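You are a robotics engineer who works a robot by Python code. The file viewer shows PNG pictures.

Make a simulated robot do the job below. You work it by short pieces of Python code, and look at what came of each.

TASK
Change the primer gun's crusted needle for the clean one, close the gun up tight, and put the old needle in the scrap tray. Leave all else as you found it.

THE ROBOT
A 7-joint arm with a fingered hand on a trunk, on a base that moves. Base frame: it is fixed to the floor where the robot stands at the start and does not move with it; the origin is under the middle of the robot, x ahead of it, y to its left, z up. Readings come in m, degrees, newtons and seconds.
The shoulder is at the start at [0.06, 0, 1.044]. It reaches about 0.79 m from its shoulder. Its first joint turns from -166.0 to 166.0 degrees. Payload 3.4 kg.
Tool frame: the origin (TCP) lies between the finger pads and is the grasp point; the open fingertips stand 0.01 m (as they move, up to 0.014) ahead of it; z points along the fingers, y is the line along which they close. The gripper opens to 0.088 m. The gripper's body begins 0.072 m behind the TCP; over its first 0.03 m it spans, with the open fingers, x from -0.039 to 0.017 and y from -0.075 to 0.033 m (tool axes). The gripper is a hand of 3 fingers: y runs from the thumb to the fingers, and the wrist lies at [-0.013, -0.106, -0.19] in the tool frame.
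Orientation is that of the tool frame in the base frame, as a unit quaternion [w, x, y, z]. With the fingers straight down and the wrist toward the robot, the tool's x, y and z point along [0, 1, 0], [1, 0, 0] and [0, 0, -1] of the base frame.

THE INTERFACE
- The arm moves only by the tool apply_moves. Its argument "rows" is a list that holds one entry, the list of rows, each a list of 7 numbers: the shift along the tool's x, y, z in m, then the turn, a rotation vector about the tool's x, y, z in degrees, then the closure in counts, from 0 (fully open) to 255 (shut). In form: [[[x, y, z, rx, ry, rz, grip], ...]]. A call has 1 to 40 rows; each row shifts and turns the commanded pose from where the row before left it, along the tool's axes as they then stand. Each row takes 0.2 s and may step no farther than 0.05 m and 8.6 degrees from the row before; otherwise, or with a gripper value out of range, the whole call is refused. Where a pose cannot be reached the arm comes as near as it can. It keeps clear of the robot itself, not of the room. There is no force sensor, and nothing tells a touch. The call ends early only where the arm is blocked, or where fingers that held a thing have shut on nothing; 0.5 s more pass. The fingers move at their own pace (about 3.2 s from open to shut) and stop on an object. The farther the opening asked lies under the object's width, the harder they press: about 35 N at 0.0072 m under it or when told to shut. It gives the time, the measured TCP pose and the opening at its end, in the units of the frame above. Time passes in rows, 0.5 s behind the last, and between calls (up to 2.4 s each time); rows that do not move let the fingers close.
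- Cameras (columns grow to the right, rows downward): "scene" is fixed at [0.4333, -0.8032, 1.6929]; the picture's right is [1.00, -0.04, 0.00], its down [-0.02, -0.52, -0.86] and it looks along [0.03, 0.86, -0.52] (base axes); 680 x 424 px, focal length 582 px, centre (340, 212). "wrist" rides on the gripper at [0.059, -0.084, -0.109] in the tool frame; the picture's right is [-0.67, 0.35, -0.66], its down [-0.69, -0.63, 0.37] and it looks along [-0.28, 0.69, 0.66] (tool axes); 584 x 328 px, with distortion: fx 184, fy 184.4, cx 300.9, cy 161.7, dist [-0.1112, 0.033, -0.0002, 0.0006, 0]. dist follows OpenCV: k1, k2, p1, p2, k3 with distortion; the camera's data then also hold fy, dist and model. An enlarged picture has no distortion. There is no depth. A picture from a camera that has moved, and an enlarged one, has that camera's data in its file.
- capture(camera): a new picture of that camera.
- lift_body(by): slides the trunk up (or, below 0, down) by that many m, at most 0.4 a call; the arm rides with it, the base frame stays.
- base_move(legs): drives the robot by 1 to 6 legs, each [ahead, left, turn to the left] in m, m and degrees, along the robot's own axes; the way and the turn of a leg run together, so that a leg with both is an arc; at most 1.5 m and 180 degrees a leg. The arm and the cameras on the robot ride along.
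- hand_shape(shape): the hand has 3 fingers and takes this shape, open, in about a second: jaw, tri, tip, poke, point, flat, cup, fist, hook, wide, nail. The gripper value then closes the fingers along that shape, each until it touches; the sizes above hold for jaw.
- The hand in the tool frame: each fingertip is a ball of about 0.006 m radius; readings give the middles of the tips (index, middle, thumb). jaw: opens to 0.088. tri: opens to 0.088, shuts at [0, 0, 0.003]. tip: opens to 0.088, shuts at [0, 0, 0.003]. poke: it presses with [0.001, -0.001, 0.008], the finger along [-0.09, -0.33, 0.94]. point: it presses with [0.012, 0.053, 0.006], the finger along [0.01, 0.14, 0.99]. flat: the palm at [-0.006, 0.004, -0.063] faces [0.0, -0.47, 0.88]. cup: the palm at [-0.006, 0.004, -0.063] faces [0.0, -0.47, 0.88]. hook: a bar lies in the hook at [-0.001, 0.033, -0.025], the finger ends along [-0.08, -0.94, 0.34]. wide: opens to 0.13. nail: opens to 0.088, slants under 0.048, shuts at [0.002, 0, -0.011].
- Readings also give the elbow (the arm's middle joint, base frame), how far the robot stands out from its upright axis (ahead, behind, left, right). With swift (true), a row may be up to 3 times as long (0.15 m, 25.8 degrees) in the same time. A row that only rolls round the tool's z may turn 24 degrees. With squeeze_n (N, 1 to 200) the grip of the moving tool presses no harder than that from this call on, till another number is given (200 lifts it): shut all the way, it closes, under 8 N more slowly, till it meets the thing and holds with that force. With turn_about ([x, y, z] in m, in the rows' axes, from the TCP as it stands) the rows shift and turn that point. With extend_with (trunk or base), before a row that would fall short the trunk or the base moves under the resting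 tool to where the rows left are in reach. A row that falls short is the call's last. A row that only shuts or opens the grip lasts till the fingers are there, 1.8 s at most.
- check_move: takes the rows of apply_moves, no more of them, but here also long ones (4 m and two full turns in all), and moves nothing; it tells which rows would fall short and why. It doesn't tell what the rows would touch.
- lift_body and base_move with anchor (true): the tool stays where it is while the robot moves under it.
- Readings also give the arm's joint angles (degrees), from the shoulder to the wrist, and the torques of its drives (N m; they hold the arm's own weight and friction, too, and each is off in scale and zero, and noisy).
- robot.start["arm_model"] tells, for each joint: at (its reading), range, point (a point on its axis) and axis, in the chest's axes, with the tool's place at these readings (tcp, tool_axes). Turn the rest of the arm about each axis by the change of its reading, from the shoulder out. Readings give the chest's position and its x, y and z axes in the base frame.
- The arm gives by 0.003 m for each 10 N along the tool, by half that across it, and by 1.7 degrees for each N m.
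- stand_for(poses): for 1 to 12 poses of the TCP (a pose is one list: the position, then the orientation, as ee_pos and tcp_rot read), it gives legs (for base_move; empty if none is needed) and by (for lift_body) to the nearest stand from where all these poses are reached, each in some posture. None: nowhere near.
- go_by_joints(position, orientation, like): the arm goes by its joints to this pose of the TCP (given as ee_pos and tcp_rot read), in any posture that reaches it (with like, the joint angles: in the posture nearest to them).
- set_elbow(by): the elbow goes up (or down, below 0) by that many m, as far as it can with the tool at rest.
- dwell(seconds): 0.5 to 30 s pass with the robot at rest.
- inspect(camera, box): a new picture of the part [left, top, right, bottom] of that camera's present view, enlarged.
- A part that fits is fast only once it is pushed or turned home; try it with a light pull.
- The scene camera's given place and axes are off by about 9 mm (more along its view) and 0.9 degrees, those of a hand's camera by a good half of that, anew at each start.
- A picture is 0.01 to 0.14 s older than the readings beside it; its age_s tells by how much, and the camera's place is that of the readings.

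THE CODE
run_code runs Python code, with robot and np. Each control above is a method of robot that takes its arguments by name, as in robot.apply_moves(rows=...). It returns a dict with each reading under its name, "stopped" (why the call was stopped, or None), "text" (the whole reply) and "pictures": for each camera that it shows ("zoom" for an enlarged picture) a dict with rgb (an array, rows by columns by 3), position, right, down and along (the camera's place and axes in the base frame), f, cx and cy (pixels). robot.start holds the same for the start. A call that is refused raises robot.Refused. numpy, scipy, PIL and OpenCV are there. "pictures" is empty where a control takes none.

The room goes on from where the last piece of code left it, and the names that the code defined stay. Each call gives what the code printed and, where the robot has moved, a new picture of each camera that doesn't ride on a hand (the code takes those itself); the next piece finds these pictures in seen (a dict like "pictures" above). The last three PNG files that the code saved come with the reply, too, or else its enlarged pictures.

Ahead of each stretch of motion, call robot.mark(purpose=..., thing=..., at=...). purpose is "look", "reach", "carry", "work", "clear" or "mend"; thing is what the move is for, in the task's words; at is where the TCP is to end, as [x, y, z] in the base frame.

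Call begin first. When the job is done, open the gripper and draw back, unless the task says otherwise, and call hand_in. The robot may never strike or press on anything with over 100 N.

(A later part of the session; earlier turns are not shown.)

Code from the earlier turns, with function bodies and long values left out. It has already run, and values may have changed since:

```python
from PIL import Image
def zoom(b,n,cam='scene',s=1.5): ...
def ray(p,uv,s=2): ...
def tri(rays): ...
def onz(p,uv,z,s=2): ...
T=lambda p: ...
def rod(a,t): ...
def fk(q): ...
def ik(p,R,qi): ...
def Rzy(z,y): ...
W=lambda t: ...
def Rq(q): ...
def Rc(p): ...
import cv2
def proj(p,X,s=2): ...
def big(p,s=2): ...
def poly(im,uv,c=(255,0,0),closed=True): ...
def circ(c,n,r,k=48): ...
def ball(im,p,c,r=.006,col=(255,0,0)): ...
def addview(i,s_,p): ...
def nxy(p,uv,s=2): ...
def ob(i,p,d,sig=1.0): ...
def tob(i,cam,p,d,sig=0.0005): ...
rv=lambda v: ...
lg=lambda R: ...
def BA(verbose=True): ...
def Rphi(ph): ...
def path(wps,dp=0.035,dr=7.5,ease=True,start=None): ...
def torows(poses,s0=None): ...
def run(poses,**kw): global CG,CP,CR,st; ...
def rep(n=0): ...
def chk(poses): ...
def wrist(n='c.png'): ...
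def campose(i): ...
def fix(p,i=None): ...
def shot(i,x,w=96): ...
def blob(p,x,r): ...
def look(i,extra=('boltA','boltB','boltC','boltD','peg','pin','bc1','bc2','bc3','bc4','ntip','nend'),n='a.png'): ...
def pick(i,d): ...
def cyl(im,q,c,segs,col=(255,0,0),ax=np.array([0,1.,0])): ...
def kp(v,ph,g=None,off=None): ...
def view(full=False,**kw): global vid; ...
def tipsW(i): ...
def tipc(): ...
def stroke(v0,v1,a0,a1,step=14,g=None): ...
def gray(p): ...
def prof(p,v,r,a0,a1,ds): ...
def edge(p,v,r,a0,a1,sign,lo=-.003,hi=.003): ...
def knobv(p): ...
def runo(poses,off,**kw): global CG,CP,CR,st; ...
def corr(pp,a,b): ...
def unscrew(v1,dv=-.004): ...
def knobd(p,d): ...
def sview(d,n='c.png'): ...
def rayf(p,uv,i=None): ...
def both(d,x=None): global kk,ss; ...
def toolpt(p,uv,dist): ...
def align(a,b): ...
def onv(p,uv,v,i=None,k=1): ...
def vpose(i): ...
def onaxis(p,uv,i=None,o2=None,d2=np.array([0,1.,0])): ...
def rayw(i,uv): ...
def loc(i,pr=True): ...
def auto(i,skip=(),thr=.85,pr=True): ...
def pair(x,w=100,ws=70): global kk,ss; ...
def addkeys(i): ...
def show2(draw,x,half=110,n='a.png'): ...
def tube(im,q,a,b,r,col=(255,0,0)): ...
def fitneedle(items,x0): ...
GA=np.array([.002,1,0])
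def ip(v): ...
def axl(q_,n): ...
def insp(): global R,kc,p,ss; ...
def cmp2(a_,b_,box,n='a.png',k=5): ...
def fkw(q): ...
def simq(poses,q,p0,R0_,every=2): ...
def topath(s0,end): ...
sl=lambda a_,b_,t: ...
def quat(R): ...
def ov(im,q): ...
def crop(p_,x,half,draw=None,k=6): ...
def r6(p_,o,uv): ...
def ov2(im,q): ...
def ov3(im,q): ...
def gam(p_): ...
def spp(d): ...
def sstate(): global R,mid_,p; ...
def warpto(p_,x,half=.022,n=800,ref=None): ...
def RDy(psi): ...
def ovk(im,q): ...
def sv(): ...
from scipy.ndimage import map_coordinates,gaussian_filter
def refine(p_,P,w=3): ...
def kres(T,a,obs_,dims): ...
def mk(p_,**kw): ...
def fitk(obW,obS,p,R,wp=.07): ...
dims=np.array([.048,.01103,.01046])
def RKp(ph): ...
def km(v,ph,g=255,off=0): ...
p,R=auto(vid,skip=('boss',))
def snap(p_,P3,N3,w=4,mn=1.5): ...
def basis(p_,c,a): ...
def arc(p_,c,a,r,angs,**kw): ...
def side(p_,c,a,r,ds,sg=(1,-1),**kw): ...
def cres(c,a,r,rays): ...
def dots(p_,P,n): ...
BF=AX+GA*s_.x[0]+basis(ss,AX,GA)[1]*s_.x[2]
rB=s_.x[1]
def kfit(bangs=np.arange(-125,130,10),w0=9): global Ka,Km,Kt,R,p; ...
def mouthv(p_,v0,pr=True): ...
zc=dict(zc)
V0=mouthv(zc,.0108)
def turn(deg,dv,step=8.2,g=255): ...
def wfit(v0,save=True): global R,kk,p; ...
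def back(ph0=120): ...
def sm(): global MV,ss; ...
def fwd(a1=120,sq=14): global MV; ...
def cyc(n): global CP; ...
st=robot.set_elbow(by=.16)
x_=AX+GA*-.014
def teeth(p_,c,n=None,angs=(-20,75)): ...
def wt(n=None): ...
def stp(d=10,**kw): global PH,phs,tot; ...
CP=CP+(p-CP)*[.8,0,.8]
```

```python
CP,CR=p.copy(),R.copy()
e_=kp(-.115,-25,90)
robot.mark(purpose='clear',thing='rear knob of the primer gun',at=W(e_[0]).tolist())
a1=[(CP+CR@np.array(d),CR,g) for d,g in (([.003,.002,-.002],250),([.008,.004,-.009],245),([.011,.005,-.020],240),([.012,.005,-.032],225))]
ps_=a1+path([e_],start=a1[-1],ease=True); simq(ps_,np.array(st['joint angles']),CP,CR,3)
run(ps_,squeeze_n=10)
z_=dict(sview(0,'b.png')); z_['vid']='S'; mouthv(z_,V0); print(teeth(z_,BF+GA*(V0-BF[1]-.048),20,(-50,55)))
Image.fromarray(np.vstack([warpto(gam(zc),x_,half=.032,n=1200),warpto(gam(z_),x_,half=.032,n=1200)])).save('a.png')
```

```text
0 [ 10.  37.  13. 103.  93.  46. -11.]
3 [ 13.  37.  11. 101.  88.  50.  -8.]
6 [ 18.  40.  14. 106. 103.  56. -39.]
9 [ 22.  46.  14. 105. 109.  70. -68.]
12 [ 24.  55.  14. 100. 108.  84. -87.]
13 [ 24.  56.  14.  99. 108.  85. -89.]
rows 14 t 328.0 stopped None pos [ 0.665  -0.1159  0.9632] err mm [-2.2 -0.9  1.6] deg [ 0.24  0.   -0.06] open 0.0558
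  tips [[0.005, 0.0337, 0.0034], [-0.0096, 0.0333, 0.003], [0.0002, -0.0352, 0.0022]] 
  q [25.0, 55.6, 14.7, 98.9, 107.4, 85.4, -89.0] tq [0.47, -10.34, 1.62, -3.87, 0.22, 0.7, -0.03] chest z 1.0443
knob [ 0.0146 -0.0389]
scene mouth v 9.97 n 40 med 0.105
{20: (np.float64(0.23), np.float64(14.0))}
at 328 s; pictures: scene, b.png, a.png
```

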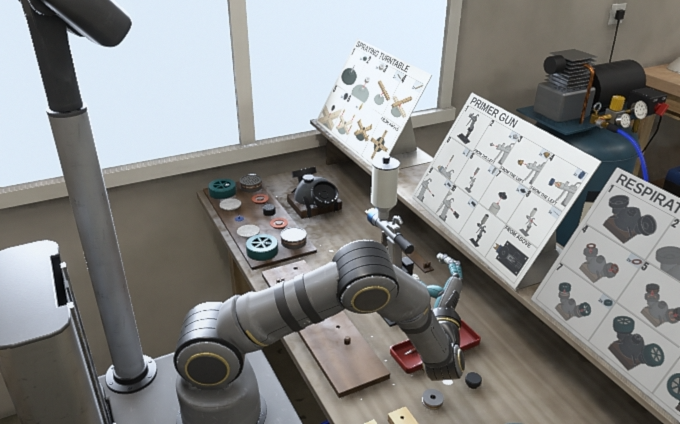

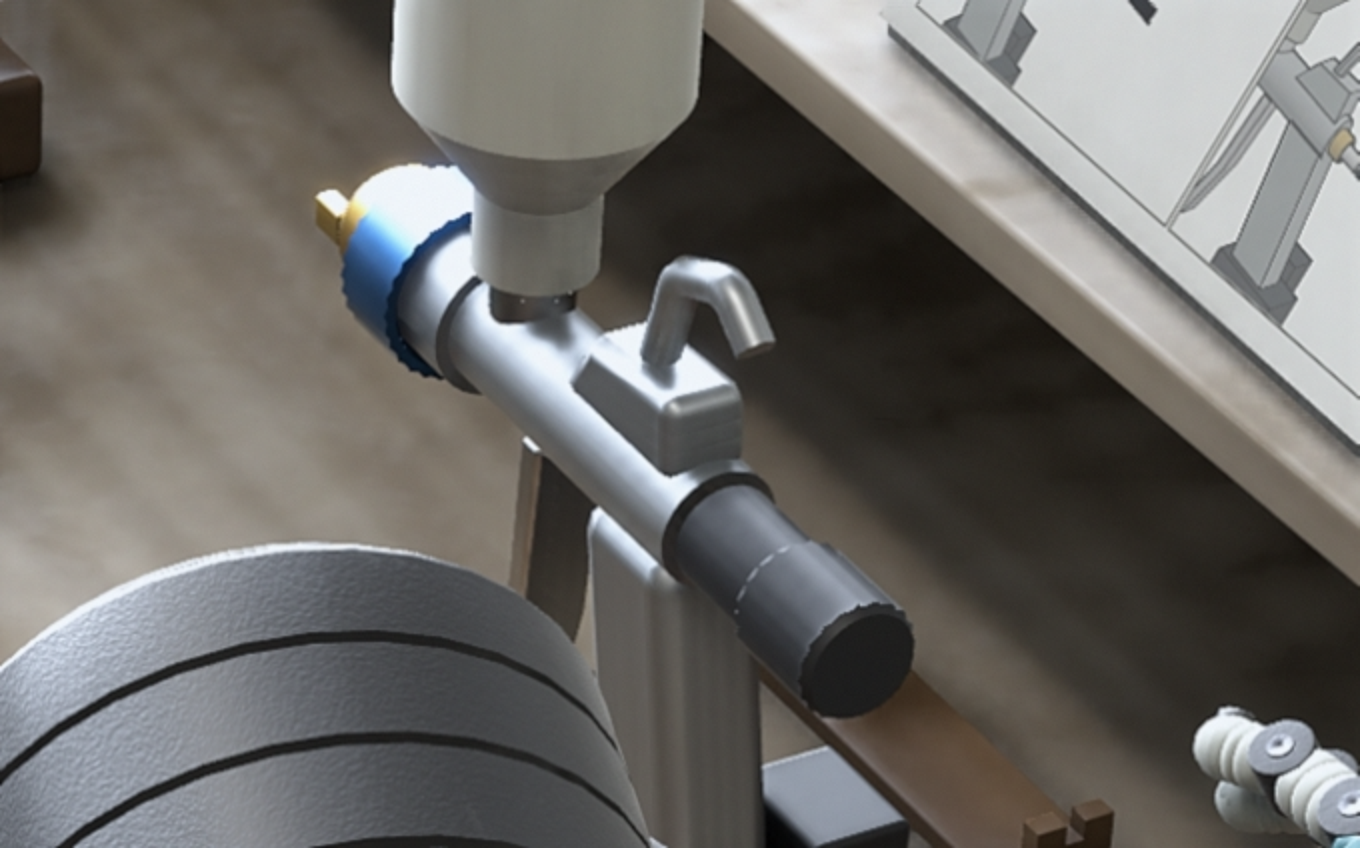

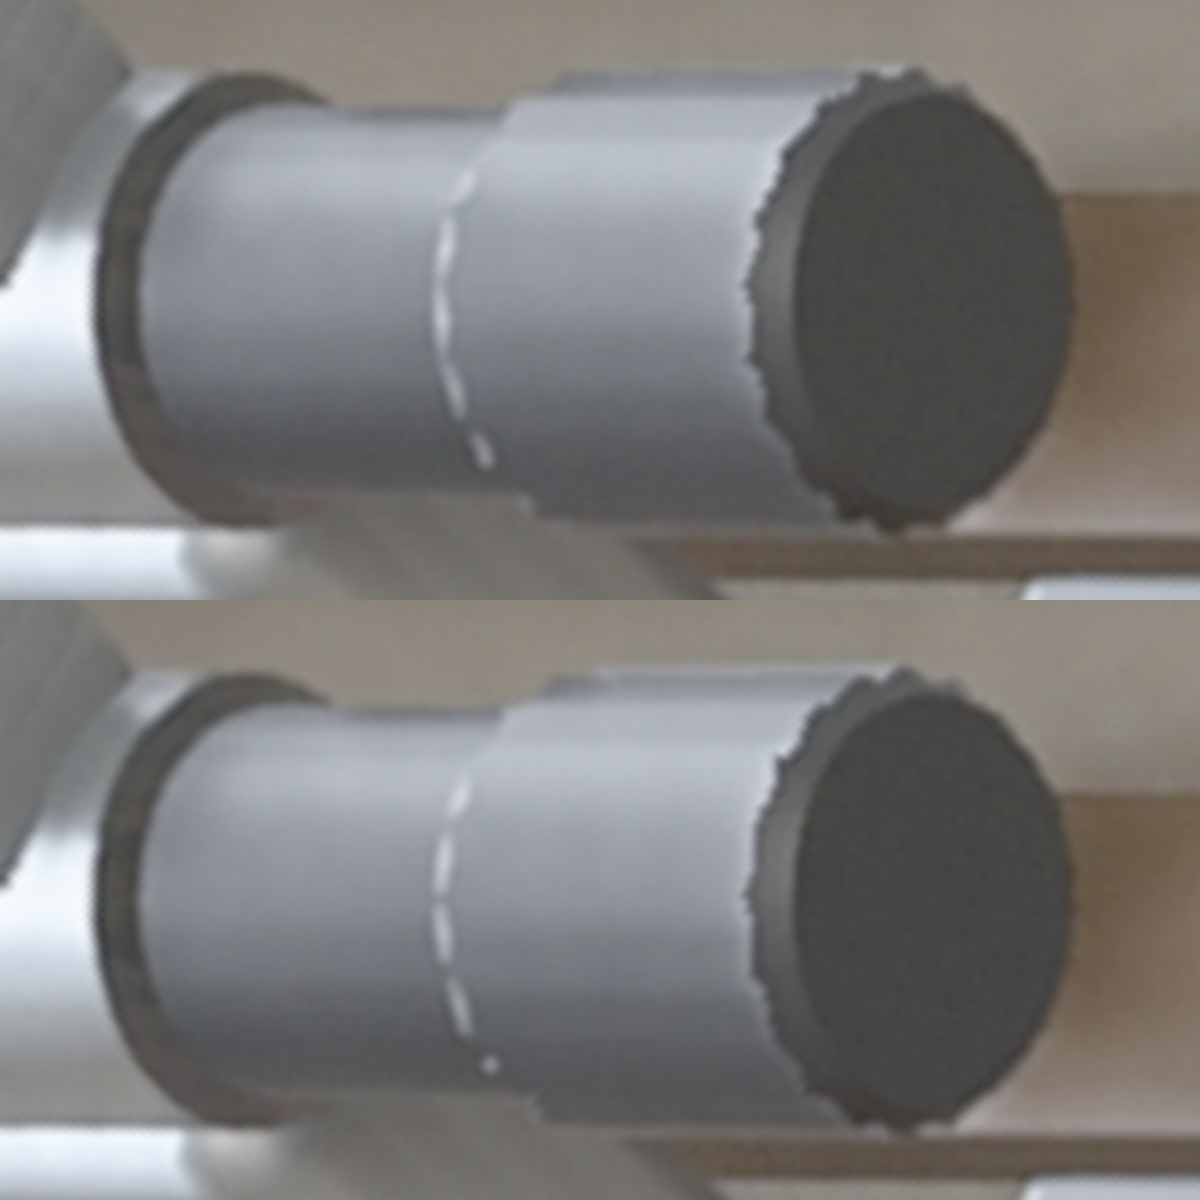

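```python
def prof(p_,c,r,angs,t):
    q=fix(p_); e1,e2=basis(p_,c,GA); th=np.radians(np.arange(*angs,1.))
    P=c+GA*t[:,None,None]+r*(np.cos(th)[:,None]*e1+np.sin(th)[:,None]*e2)[None]; uv=proj(q,P,1)
    return map_coordinates(p_['rgb'].astype(float).mean(2),[uv[...,1],uv[...,0]],order=3).mean(1)
def epos(p_,c,r,angs):
    t=np.arange(-.0008,.00081,.00002); g=np.gradient(prof(p_,c,r,angs,t)); g*=np.sign(g[np.argmax(abs(g))]); w=np.clip(g-.3*g.max(),0,None); return (w@t)/w.sum()*1000
cM=BF+GA*(V0-BF[1]); cT=cM-GA*.048
def allp(p_): return np.array([epos(p_,BF,rB,(-25,35)),epos(p_,cM,dims[2],(-5,45)),epos(p_,cT,dims[1],(-5,35)),epos(p_,cT,dims[1],(125,148)),epos(p_,cT,dims[1],(158,200))])
o_=allp(zc); A_=[]
for i in range(6):
    z1=dict(robot.inspect(camera='scene',box=[350,195,440,265])['pictures']['zoom']); z1['vid']='S'; A_.append(allp(z1)-o_)
print('body, mouth, end x3 (mm, + = deeper than original)',np.mean(A_,0).round(3),np.std(A_,0).round(3))
s0=robot.start['pictures']['scene']['rgb']; s1=robot.capture(camera='scene')['pictures']['scene']['rgb']
Image.fromarray(cv2.resize(np.vstack([s0,s1]),None,fx=1.8,fy=1.8,interpolation=cv2.INTER_CUBIC)).save('a.png')
zoom([370,310,510,424],'c.png',s=2); view();
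```

```text
body, mouth, end x3 (mm, + = deeper than original) [-0.001 -0.002 -0.011  0.008  0.01 ] [0.001 0.004 0.006 0.005 0.007]
at 328 s; pictures: a.png, c.png, w.png
```

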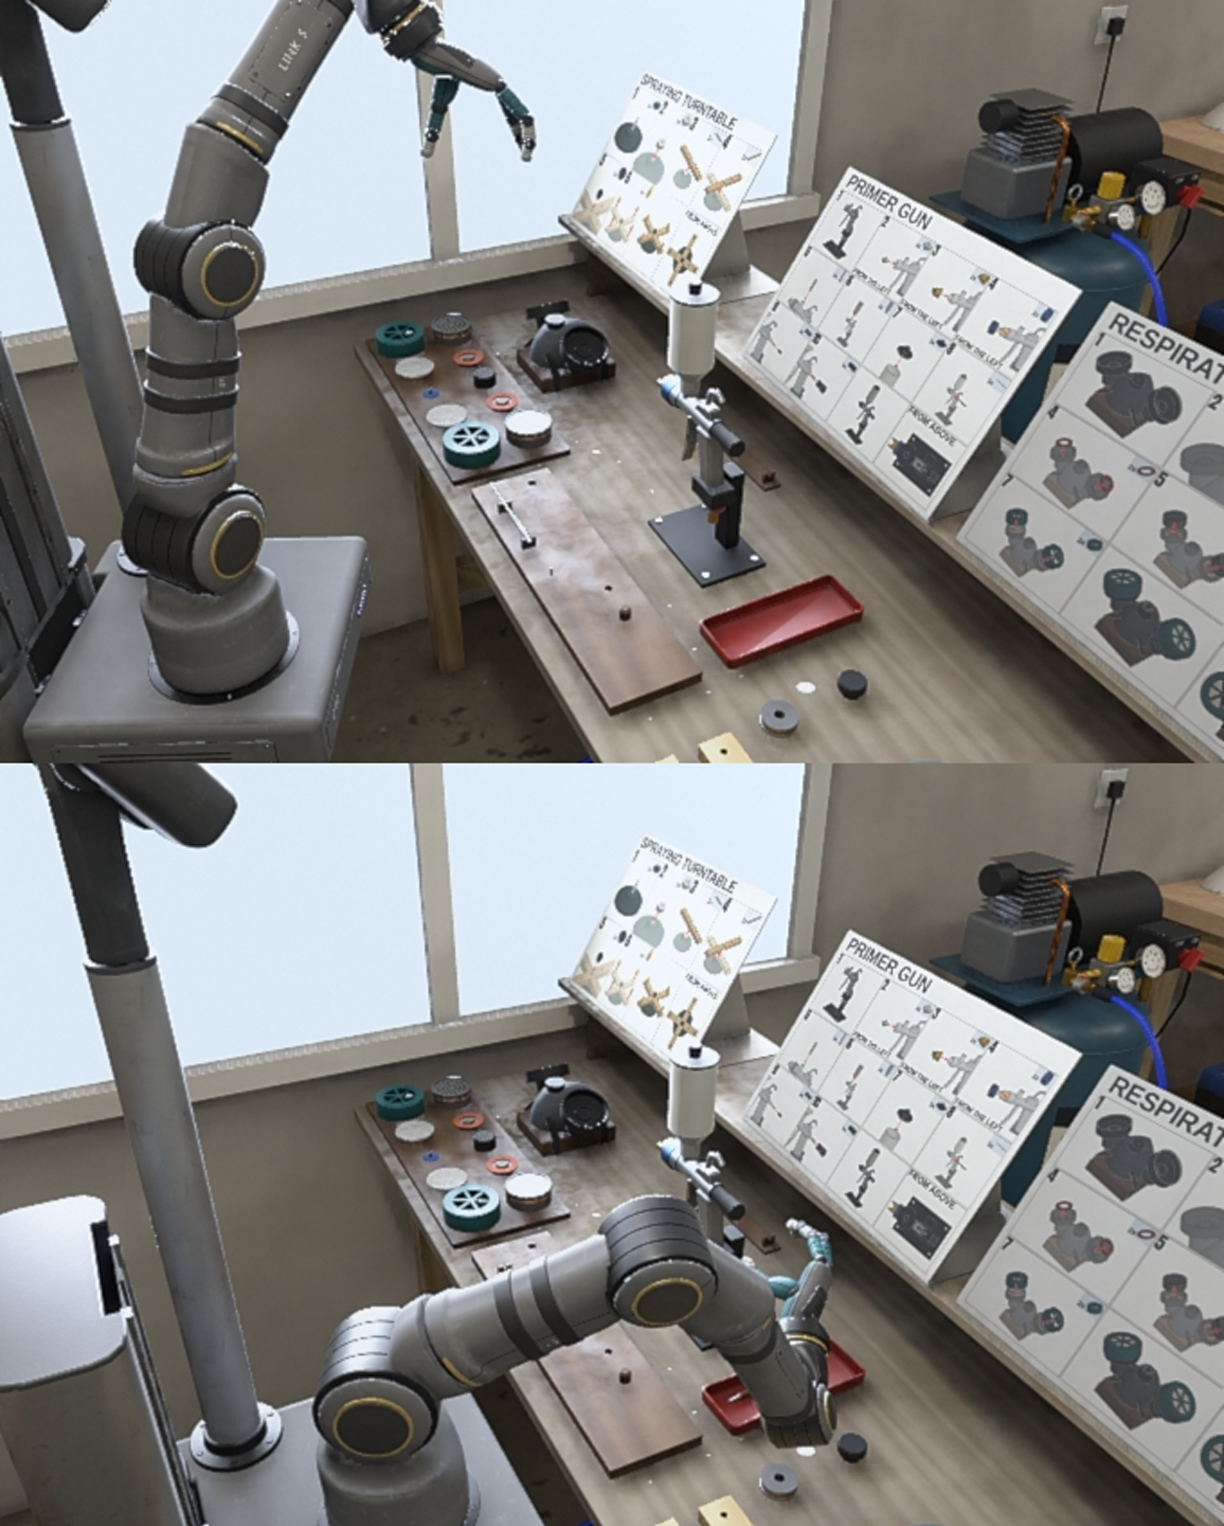

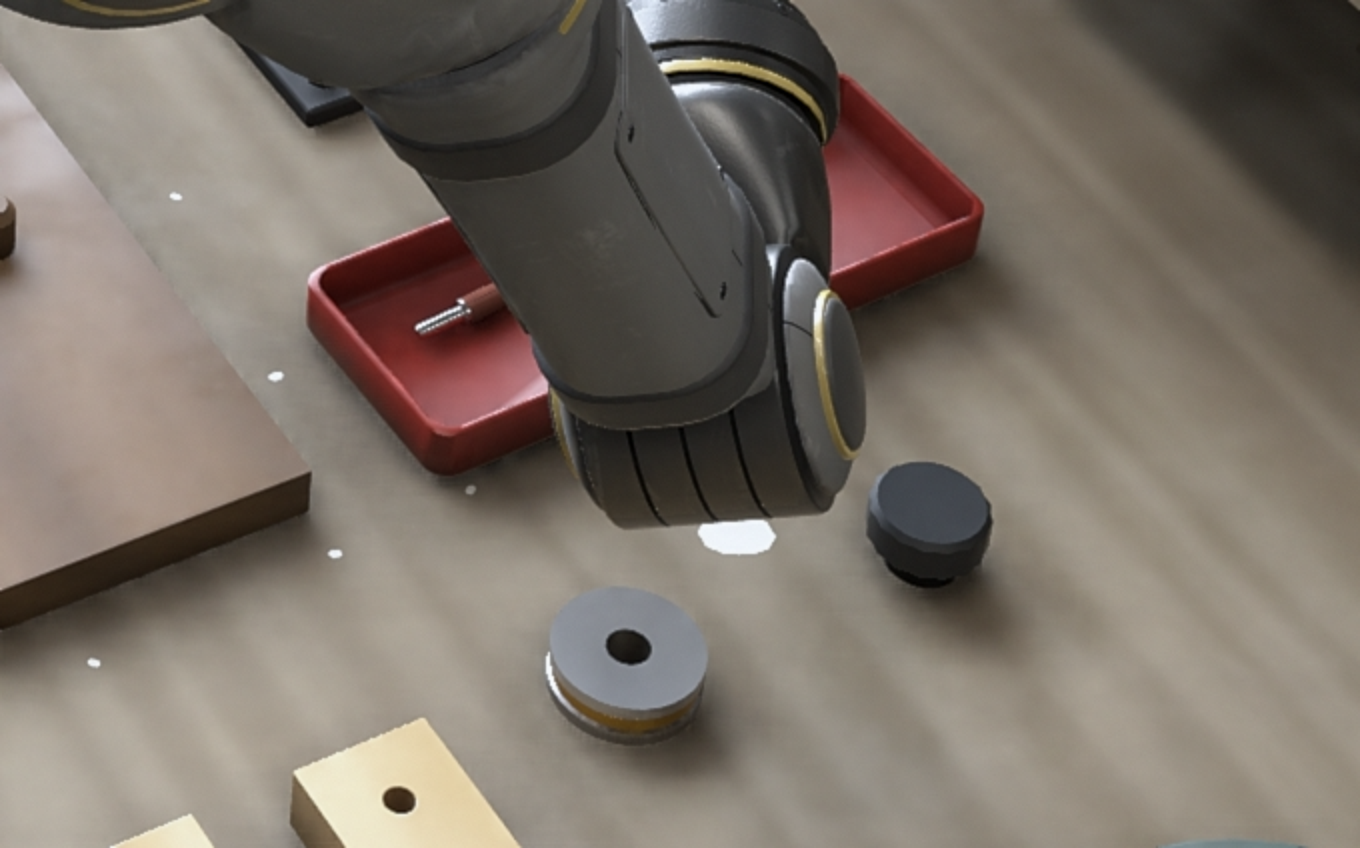

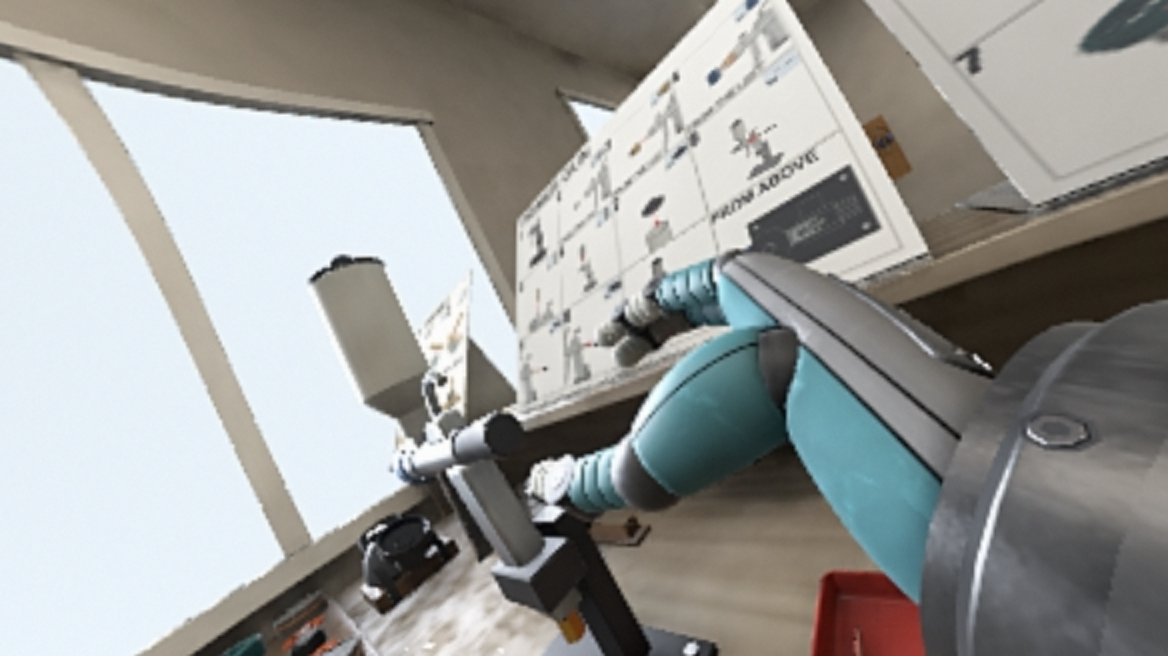

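```python
pf=CP+[-.04,-.045,.06]
robot.mark(purpose='clear',thing='primer gun',at=W(pf).tolist())
run(path([(pf,None,0)],dp=.022)); zoom([370,300,510,400],'c.png',s=2);
```

```text
rows 4 t 329.3 stopped None pos [ 0.6261 -0.1601  1.0222] err mm [-1.1 -0.1  0.6] deg [ 0.24  0.   -0.06] open 0.0857
  tips [[0.0052, 0.0492, 0.0026], [-0.0093, 0.0488, 0.0029], [-0.0001, -0.0512, 0.0006]] 
  q [31.9, 41.2, 13.1, 110.6, 104.1, 89.7, -84.0] tq [0.29, -9.91, 1.03, -4.0, 0.3, 0.66, 0.04] chest z 1.0442
at 329 s; pictures: scene, c.png
```

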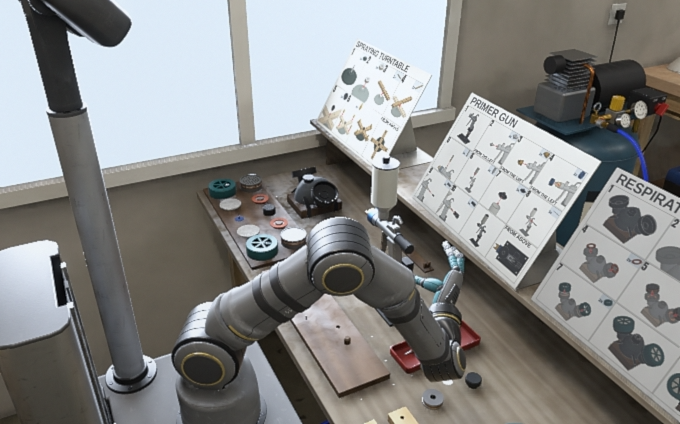

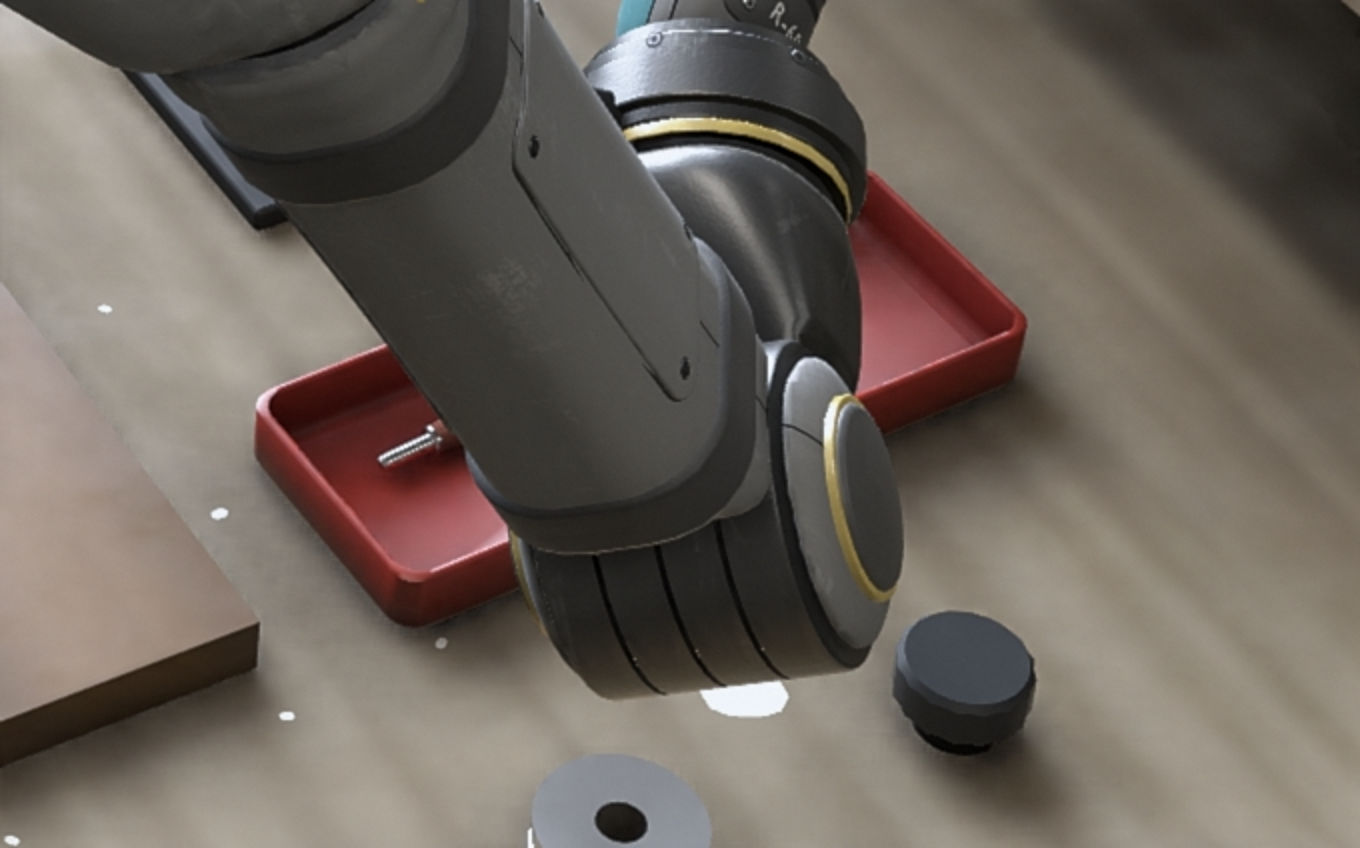

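Request:
hand_in()

```text
Handed in.
```

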